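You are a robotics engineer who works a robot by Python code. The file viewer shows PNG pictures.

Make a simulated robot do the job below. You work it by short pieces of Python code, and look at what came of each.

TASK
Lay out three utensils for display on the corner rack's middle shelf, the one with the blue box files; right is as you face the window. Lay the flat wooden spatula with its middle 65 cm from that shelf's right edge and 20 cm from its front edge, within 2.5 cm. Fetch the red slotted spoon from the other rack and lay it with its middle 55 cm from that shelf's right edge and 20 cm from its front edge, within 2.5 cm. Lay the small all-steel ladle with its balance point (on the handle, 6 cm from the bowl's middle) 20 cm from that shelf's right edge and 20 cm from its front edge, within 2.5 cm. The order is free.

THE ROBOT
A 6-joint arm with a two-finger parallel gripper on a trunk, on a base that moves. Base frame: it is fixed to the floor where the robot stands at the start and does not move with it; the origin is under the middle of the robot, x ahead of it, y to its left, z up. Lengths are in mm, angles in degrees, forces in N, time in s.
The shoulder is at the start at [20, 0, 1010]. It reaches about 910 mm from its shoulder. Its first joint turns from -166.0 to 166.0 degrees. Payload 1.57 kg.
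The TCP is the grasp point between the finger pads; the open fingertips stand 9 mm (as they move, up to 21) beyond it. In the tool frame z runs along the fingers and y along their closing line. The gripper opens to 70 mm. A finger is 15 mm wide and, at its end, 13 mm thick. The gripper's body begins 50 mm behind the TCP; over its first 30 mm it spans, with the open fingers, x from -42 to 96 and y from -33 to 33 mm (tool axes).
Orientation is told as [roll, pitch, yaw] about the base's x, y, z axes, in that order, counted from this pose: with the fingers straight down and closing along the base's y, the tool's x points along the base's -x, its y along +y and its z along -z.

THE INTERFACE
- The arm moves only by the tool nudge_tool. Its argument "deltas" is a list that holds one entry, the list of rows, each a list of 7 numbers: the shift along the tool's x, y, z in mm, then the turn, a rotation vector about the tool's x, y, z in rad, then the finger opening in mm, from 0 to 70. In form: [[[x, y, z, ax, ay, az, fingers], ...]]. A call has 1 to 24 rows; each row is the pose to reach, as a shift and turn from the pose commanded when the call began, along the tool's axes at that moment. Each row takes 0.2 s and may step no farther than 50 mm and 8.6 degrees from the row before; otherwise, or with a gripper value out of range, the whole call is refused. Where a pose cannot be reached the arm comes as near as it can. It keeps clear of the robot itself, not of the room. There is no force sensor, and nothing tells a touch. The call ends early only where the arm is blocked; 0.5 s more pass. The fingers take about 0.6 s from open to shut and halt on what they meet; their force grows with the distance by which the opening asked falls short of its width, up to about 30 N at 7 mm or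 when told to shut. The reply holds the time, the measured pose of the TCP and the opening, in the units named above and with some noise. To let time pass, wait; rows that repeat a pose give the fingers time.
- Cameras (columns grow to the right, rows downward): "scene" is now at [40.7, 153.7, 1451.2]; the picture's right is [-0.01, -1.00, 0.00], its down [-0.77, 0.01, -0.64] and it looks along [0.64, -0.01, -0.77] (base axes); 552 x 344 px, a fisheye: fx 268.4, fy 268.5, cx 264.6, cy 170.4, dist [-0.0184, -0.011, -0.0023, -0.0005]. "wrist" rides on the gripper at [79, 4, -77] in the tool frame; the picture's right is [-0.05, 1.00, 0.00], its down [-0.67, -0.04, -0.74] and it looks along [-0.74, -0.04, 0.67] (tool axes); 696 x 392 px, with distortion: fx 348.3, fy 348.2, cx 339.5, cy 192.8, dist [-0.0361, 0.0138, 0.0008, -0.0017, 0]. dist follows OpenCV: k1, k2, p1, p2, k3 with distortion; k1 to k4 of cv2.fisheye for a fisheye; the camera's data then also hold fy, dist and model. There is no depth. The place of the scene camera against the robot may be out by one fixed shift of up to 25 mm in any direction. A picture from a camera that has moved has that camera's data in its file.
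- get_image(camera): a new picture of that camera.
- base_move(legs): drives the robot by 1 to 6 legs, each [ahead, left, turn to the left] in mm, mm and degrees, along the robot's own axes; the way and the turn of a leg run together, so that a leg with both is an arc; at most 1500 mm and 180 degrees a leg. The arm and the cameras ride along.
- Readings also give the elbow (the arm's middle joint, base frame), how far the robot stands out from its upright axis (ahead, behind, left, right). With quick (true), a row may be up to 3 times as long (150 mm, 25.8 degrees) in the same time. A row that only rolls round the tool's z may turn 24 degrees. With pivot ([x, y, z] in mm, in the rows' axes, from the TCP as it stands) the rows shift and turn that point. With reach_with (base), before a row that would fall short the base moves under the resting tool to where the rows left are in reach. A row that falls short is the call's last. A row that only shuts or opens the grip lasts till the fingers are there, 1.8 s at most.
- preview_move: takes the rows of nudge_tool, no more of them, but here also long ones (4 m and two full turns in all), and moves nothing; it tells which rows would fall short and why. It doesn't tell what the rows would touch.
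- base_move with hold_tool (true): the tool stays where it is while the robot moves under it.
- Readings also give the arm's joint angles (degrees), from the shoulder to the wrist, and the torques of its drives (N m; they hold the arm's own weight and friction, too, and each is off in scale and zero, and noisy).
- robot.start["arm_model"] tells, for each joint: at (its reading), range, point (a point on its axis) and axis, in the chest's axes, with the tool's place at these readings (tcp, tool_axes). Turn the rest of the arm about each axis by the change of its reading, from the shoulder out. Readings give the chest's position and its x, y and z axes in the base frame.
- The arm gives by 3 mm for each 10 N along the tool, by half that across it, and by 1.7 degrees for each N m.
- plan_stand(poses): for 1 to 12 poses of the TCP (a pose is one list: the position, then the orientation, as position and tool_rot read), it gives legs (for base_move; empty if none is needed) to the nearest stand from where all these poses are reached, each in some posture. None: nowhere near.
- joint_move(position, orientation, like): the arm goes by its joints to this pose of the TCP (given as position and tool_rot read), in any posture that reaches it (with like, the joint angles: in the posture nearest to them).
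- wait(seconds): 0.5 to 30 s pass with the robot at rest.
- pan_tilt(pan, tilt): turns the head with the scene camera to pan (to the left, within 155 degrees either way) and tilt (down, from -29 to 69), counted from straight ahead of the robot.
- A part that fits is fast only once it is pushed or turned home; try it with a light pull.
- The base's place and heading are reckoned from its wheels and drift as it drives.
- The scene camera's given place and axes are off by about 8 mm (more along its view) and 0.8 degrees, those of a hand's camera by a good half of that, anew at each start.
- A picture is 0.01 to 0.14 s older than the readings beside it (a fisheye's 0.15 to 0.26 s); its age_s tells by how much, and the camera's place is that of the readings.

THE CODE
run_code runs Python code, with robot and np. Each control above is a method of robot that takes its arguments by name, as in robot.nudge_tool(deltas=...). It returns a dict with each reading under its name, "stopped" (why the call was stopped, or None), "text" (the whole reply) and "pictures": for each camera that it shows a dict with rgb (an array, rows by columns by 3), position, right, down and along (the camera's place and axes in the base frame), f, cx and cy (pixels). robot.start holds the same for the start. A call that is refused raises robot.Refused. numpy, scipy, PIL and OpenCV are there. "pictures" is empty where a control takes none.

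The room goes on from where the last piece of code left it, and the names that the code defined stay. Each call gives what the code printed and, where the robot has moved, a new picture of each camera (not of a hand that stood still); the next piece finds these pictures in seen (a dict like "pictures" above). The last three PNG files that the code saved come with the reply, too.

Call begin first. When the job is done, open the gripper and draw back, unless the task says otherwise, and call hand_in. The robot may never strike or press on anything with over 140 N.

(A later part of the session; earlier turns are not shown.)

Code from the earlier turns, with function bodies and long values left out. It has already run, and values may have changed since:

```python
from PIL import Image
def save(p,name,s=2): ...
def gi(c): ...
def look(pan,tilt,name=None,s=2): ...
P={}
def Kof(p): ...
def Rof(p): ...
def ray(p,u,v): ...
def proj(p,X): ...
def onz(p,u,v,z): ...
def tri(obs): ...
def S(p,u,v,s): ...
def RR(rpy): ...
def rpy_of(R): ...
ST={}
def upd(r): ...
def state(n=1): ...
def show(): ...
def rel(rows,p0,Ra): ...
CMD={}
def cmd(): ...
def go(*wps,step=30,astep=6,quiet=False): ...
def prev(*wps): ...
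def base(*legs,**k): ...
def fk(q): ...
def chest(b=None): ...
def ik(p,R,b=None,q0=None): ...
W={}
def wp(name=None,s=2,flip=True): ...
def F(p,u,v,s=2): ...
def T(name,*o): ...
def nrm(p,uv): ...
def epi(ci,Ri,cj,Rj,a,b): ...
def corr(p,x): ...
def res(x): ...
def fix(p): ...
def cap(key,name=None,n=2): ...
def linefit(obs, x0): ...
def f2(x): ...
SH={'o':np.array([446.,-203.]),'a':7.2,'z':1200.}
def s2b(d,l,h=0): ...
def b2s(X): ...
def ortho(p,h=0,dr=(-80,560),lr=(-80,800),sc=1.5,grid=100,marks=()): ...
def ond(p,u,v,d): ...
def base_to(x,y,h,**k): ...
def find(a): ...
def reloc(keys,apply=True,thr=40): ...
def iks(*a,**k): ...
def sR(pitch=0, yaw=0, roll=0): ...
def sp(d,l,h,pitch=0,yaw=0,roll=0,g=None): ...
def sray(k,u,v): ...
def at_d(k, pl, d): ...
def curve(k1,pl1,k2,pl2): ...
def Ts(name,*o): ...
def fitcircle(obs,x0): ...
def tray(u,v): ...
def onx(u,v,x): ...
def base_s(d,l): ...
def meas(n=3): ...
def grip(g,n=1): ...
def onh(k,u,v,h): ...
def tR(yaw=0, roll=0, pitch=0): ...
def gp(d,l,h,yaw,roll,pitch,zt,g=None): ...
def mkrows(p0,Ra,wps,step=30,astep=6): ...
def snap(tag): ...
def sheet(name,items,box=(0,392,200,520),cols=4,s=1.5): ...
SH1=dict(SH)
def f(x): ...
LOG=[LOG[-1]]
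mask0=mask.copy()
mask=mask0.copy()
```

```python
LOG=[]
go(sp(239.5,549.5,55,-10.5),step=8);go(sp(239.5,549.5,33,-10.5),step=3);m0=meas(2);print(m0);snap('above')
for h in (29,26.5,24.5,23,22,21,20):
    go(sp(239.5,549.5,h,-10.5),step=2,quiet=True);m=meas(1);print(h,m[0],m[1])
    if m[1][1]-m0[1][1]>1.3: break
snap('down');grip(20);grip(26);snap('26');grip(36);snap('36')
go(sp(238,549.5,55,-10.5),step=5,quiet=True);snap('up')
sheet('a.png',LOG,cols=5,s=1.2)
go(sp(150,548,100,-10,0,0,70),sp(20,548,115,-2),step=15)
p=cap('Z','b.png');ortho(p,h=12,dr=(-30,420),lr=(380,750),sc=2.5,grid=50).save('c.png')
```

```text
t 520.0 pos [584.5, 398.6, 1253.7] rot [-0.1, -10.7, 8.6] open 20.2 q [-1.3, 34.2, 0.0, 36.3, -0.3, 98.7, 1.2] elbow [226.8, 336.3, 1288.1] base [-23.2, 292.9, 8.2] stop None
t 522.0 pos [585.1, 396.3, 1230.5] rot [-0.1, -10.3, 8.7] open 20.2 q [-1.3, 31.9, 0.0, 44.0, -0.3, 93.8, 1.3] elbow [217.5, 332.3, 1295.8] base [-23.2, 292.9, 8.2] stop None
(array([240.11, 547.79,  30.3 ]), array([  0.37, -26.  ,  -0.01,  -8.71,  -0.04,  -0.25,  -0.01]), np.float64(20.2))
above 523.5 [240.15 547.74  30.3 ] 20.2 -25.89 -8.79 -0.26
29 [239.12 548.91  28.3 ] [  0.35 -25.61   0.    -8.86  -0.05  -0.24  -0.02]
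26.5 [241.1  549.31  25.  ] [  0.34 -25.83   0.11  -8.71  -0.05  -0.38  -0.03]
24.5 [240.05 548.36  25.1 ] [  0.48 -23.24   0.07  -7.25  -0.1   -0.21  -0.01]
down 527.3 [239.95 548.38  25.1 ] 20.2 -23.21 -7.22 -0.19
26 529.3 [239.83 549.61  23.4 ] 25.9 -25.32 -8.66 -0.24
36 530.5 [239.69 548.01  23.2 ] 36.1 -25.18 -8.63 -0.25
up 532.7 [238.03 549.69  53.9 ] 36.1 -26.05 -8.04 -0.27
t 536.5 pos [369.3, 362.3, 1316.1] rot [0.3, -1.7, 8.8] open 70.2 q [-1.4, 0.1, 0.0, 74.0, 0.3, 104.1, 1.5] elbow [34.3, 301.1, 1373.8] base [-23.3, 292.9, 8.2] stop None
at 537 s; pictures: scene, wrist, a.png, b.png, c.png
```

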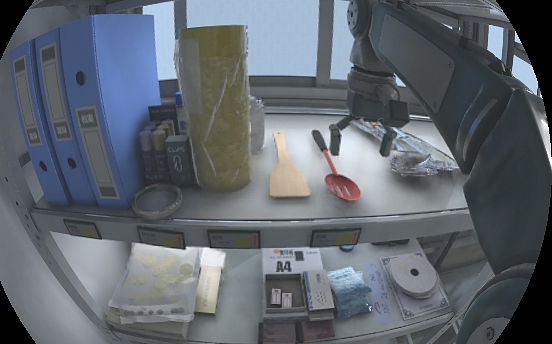

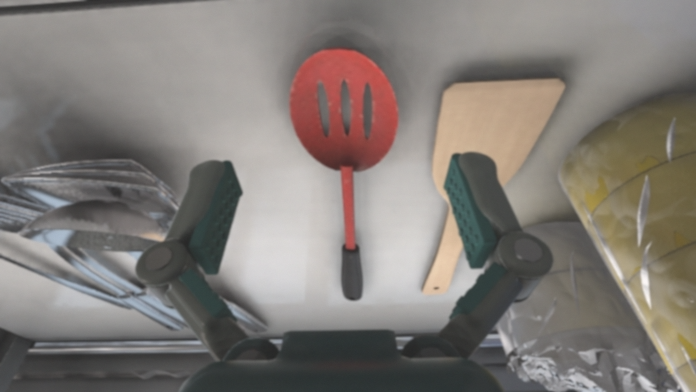

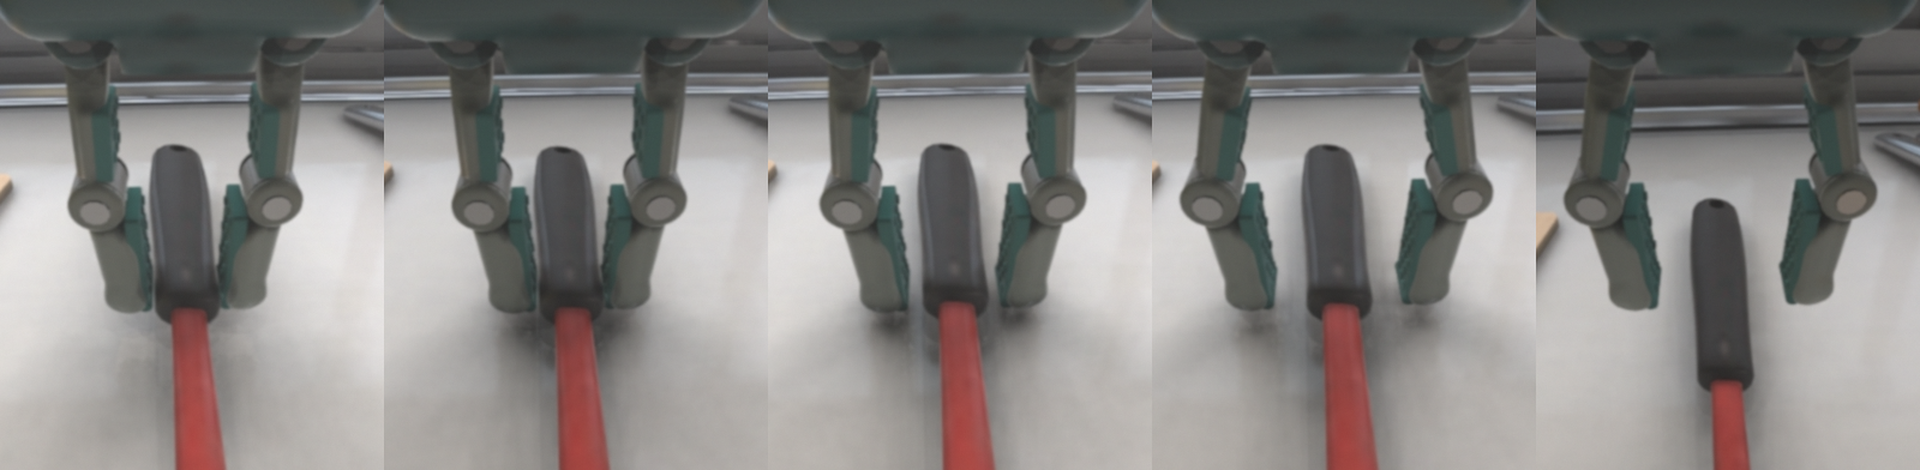

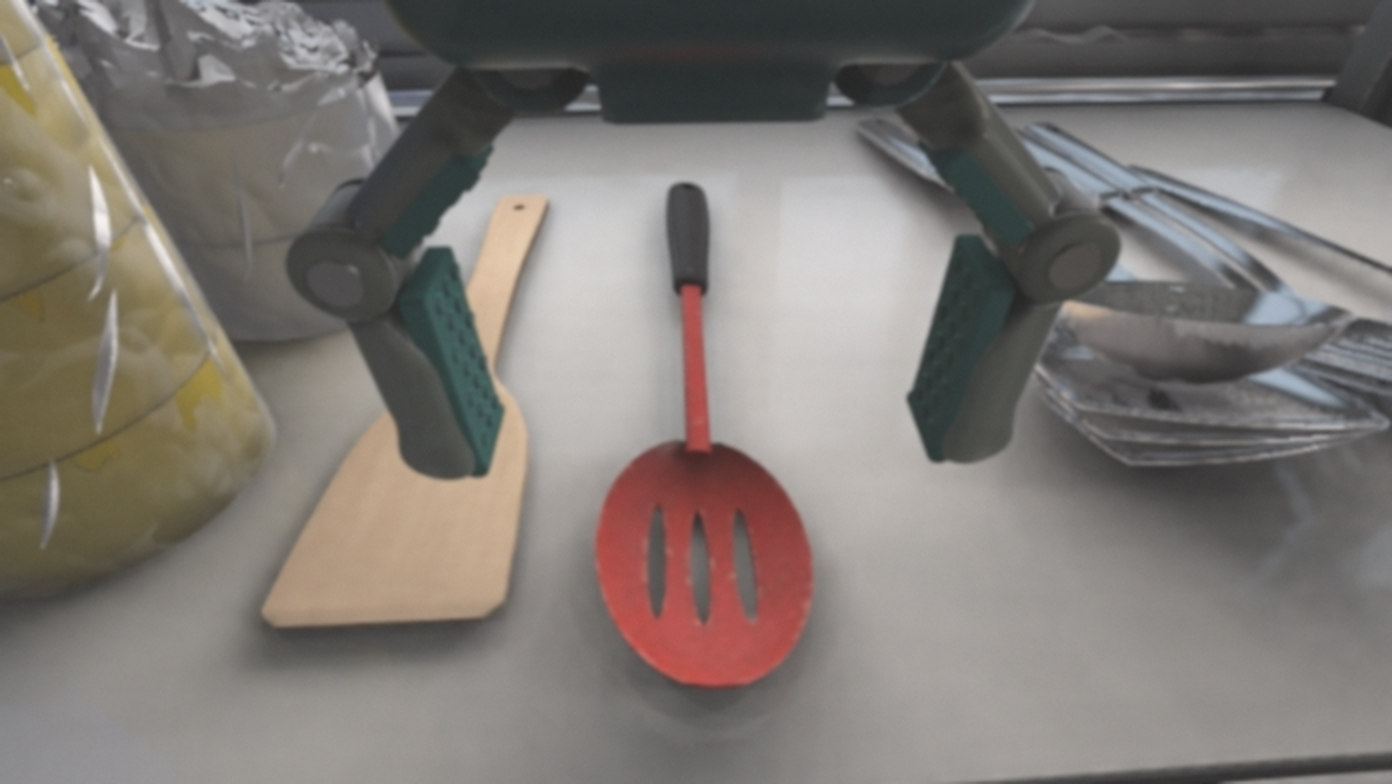

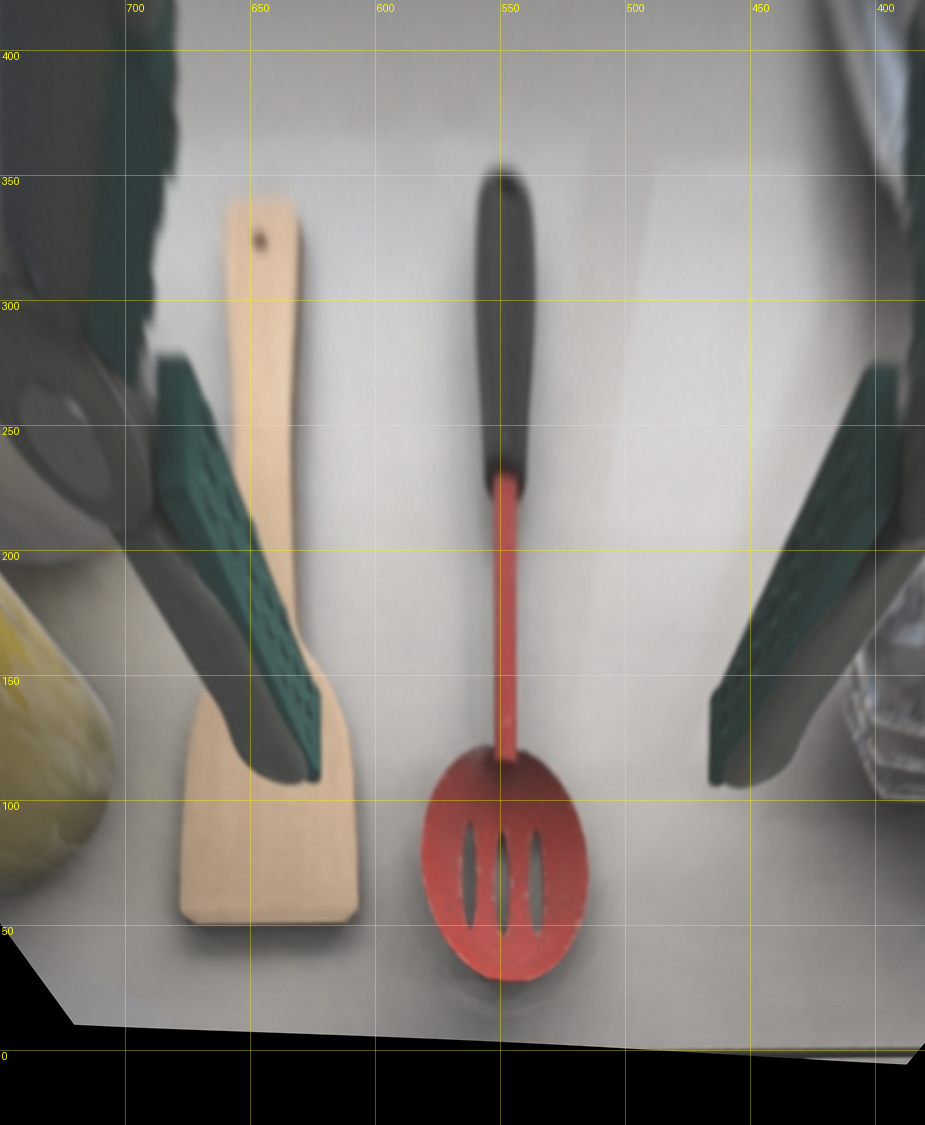

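```python
mask=mask0.copy()
go(sp(-70,560,125,-3),step=15);cap('f1','a.png')
go(sp(-70,400,125,0),step=15);cap('f2')
go(sp(-70,230,125,-3),step=15);cap('f3','b.png')
reloc(['f1','f2','f3'])
a=ortho(W['f1'],h=0,dr=(-40,420),lr=(400,750),sc=2,grid=50);b=ortho(W['f3'],h=0,dr=(-40,420),lr=(-50,400),sc=2,grid=50)
Image.fromarray(np.hstack([np.array(a),np.array(b)])).save('c.png')
```

```text
t 539.8 pos [277.5, 361.9, 1322.5] rot [0.1, -2.5, 8.7] open 70.2 q [-4.3, -13.7, 0.0, 85.9, 0.0, 105.1, 4.3] elbow [-51.6, 282.3, 1370.3] base [-23.3, 292.9, 8.2] stop None
t 544.2 pos [303.6, 203.7, 1323.4] rot [-0.1, 0.0, 8.9] open 70.2 q [25.3, -7.8, 0.0, 80.8, 0.0, 107.0, -25.4] elbow [-16.7, 298.1, 1375.2] base [-23.2, 292.9, 8.2] stop None
t 548.4 pos [329.0, 35.5, 1323.7] rot [0.0, -3.0, 9.0] open 70.2 q [47.7, 7.9, 0.0, 63.2, 2.4, 107.0, -47.3] elbow [61.9, 241.0, 1364.7] base [-23.2, 292.9, 8.2] stop None
reloc [ 439.19 -184.99    9.43] n 262 inl 0.68 was [ 431.98 -181.71] 8.79094649161054
at 549 s; pictures: scene, wrist, a.png, b.png, c.png
```

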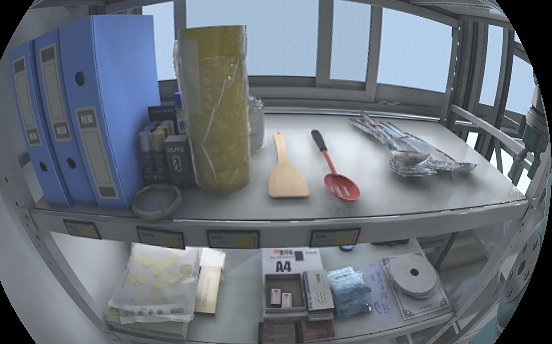

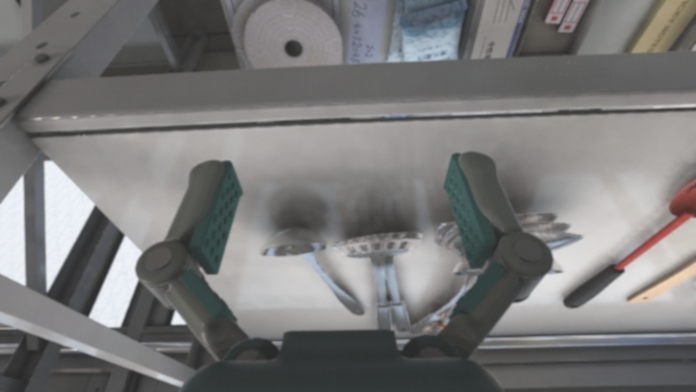

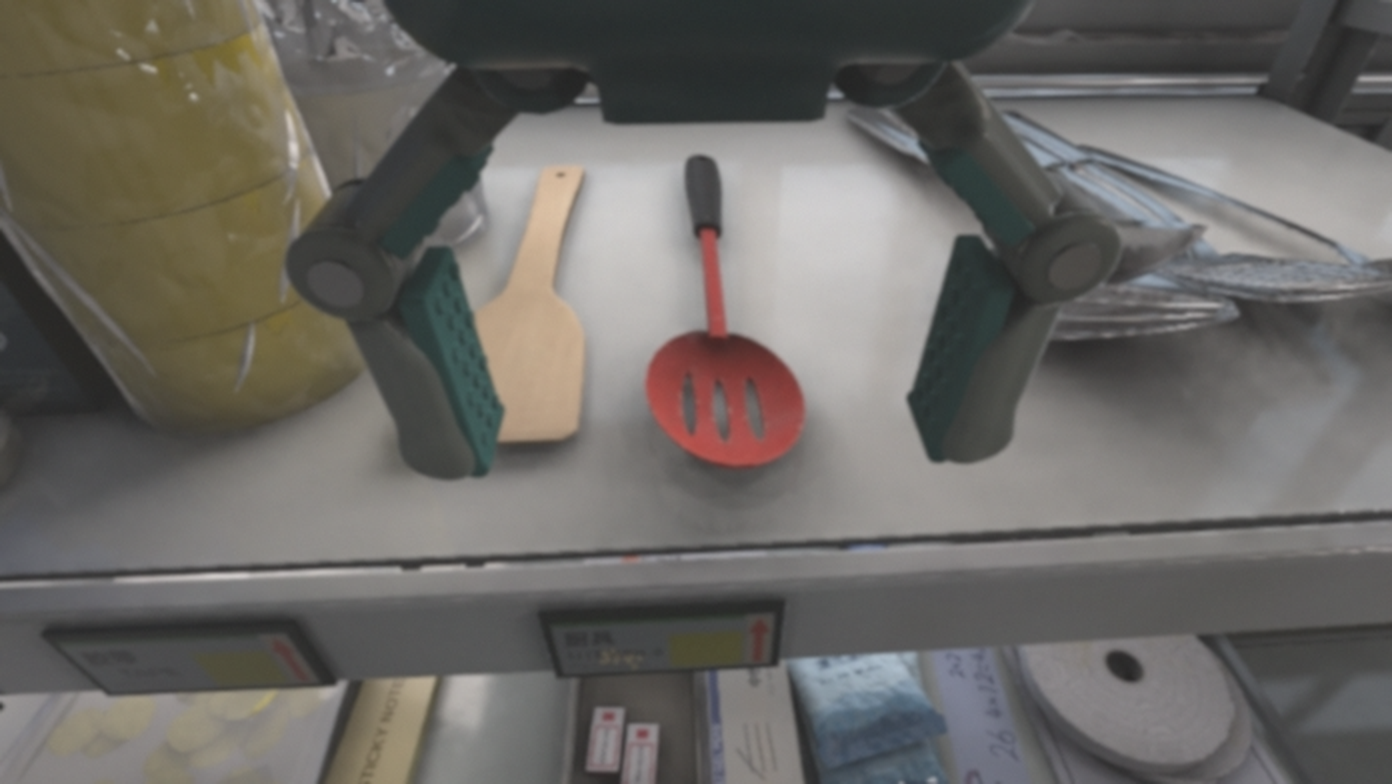

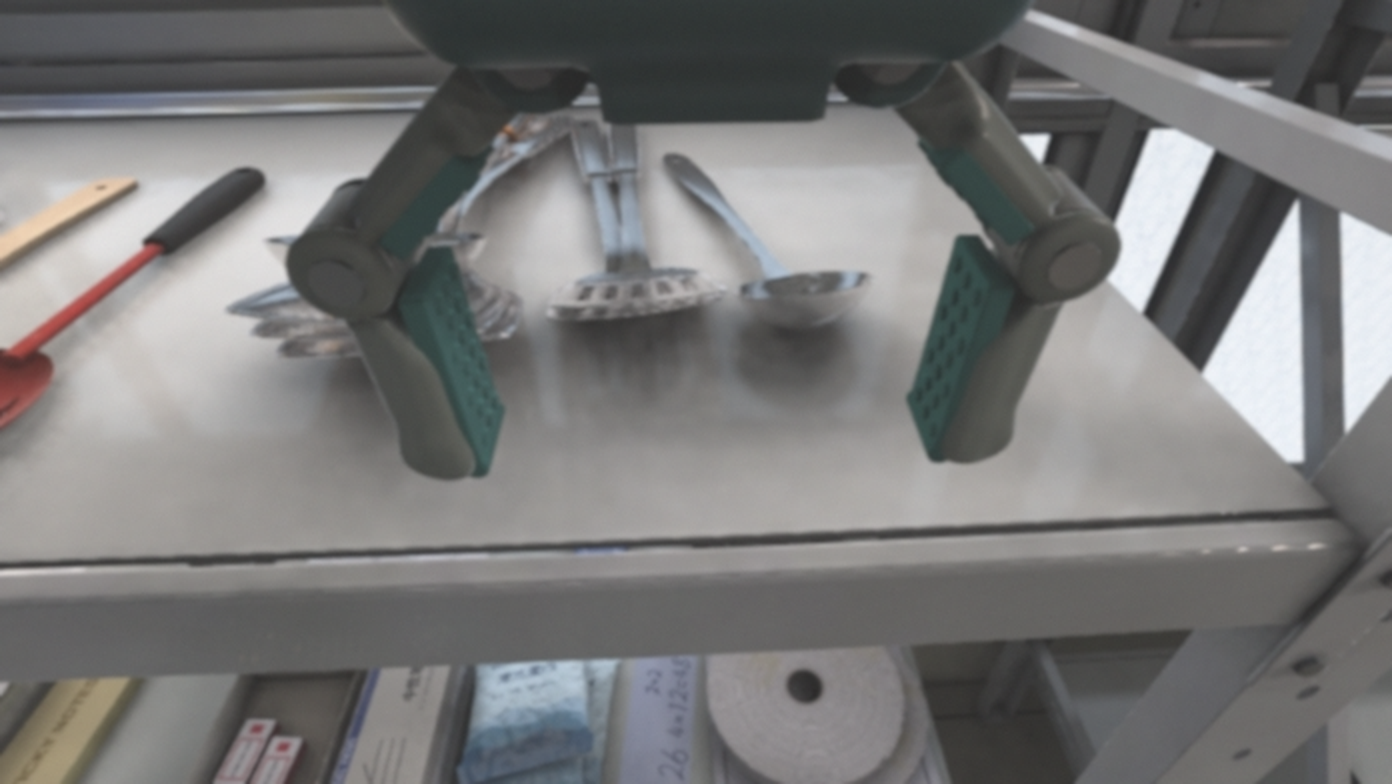

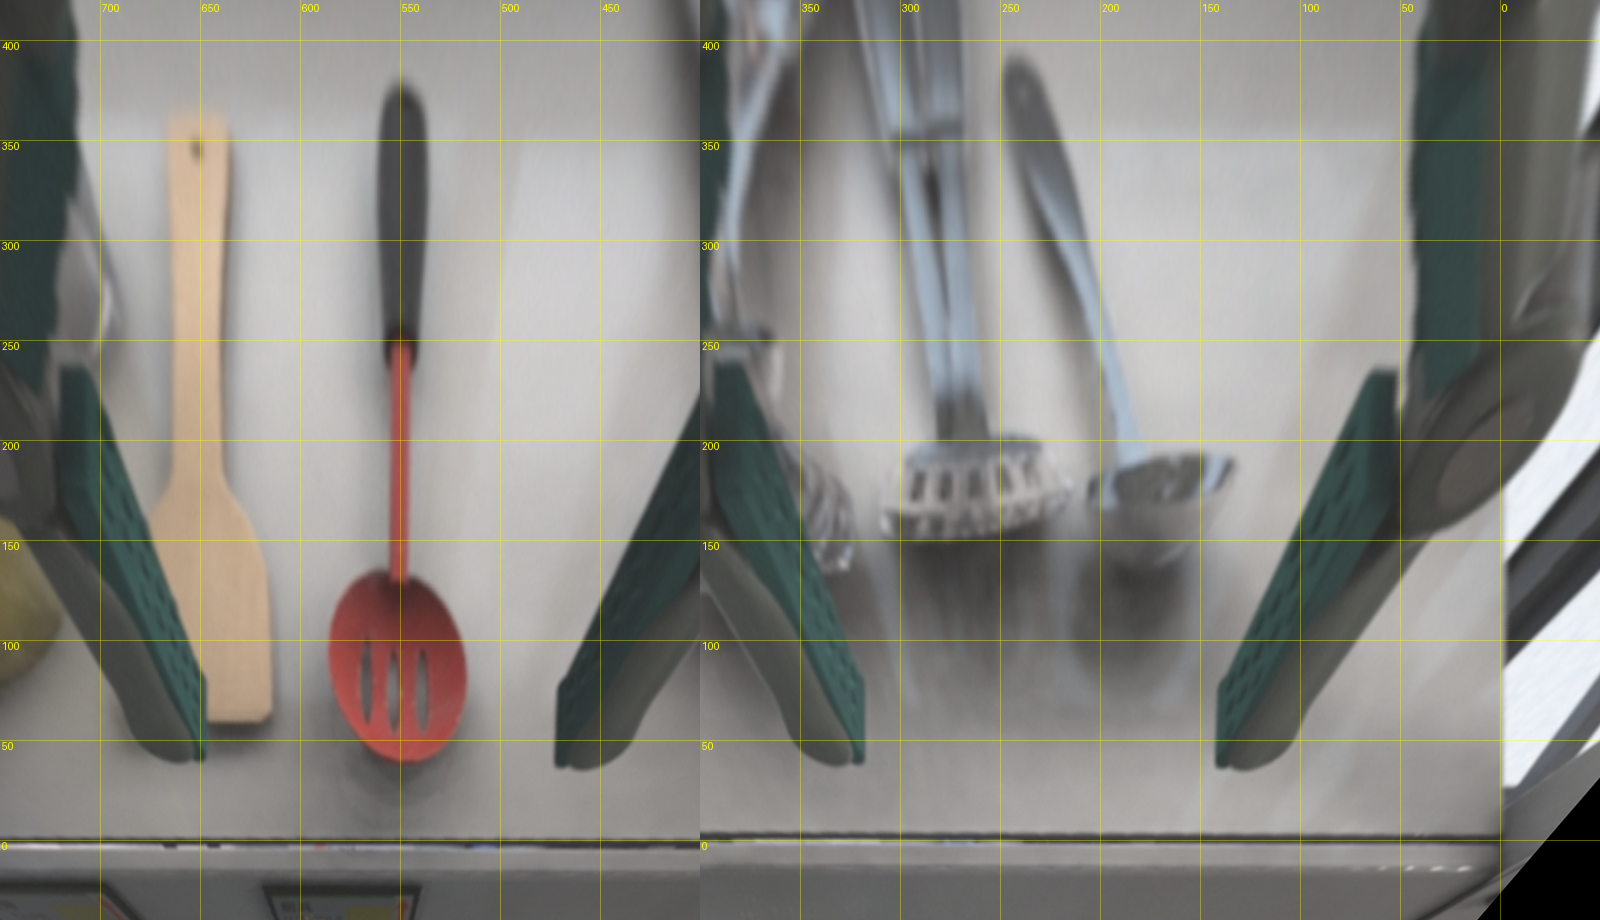

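```python
n=Ts('spoon grip/neck',('f1',708,230),('f3',153,245),('Z',692,287))
t=Ts('spoon tip',('f1',737,465),('Z',712,686))
e=onh('Z',686,184,12);print('spoon end',e,'middle',(t+e)/2,'by neck',n[0]-39)
h=Ts('spatula hole',('f1',561,175),('f3',101,187),('Z',519,207))
tip=(onh('Z',272,626,7)+onh('Z',487,618,7))/2;end=onh('Z',523,195,8);print('spatula',tip,end,(tip+end)/2)
print('ladle neck',onh('f3',775,273,11),onh('f3',752,243,13),'hole',onh('f3',675,160,3),'rim',onh('f3',740,291,22),onh('f3',872,274,22))
print('front line',onh('f1',720,551,0),onh('f3',720,541,0),'right edge',onh('f3',1200,375,0))
go(sp(-100,400,120,0),sp(-105,535,120,0),step=18)
base([-150,0,0])
P['z']=look(-10,27,'a.png',3);print(ST['opening'])
```

```text
spoon grip/neck [228.68 549.66  10.74] [[-0.4, 1.5], [-0.3, -1.0], [0.6, -0.6]]
spoon tip [ 26.37 551.12  13.51] [[0.5, 0.1], [-0.6, -0.1]]
spoon end [349.1  548.33  12.  ] middle [187.73 549.72  12.76] by neck 189.6781367046282
spatula hole [335.96 649.66   5.67] [[0.2, 1.7], [-0.3, -1.0], [-0.1, -0.7]]
spatula [ 54.69 647.95   7.  ] [350.01 649.05   8.  ] [202.35 648.5    7.5 ]
ladle neck [172.9  188.02  11.  ] [204.98 197.27  13.  ] hole [367.13 239.39   3.  ] rim [136.24 210.37  22.  ] [149.24 142.4   22.  ]
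front line [ -1.88 558.93   0.  ] [  1.19 228.74   0.  ] right edge [85.42 -1.    0.  ]
t 554.1 pos [250.7, 325.6, 1318.7] rot [0.2, -0.1, 9.4] open 70.2 q [2.2, -17.9, 0.0, 90.2, 0.3, 107.6, -2.8] elbow [-77.6, 285.2, 1368.2] base [-23.2, 292.9, 8.2] stop None
t 555.6 pos [102.8, 303.1, 1318.8] rot [0.2, 0.0, 9.5] open 70.2 q [2.1, -17.8, 0.0, 90.1, 0.2, 107.8, -2.8] elbow [-226.5, 263.1, 1369.9] base [-171.8, 265.9, 8.8] stop None
70.2
at 557 s; pictures: scene, wrist, a.png
```

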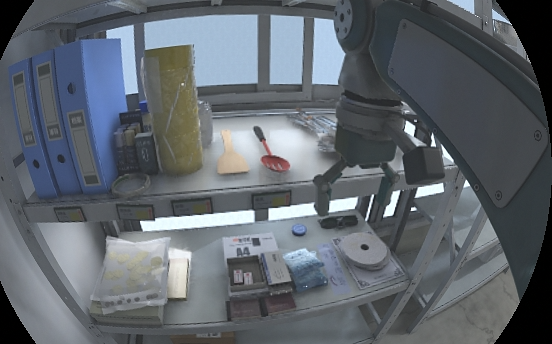

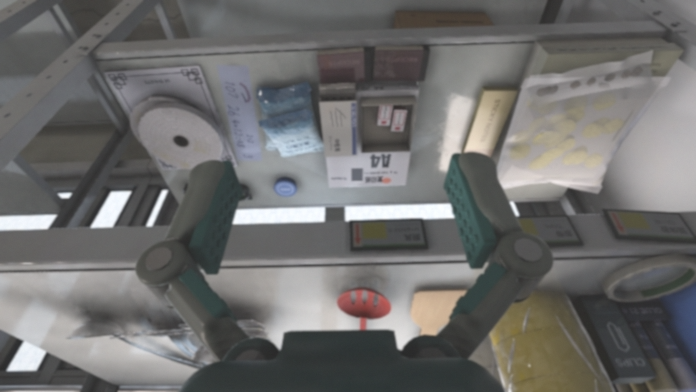

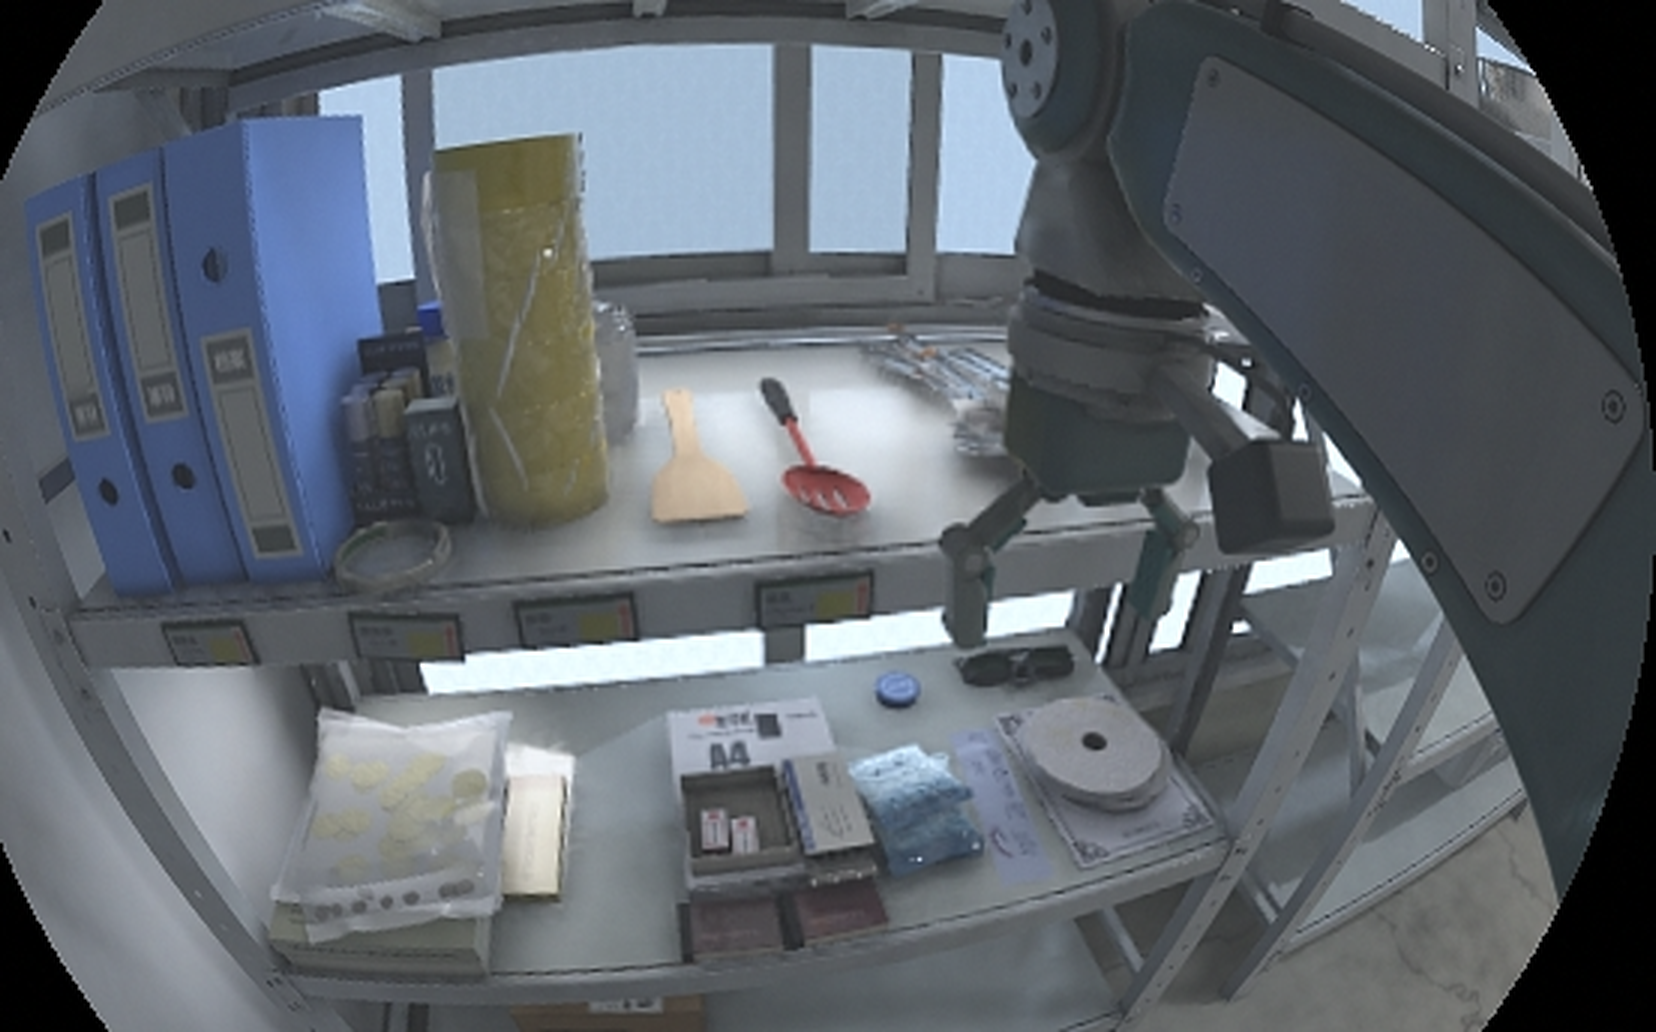

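Request:
hand_in()

```text
Handed in.
```

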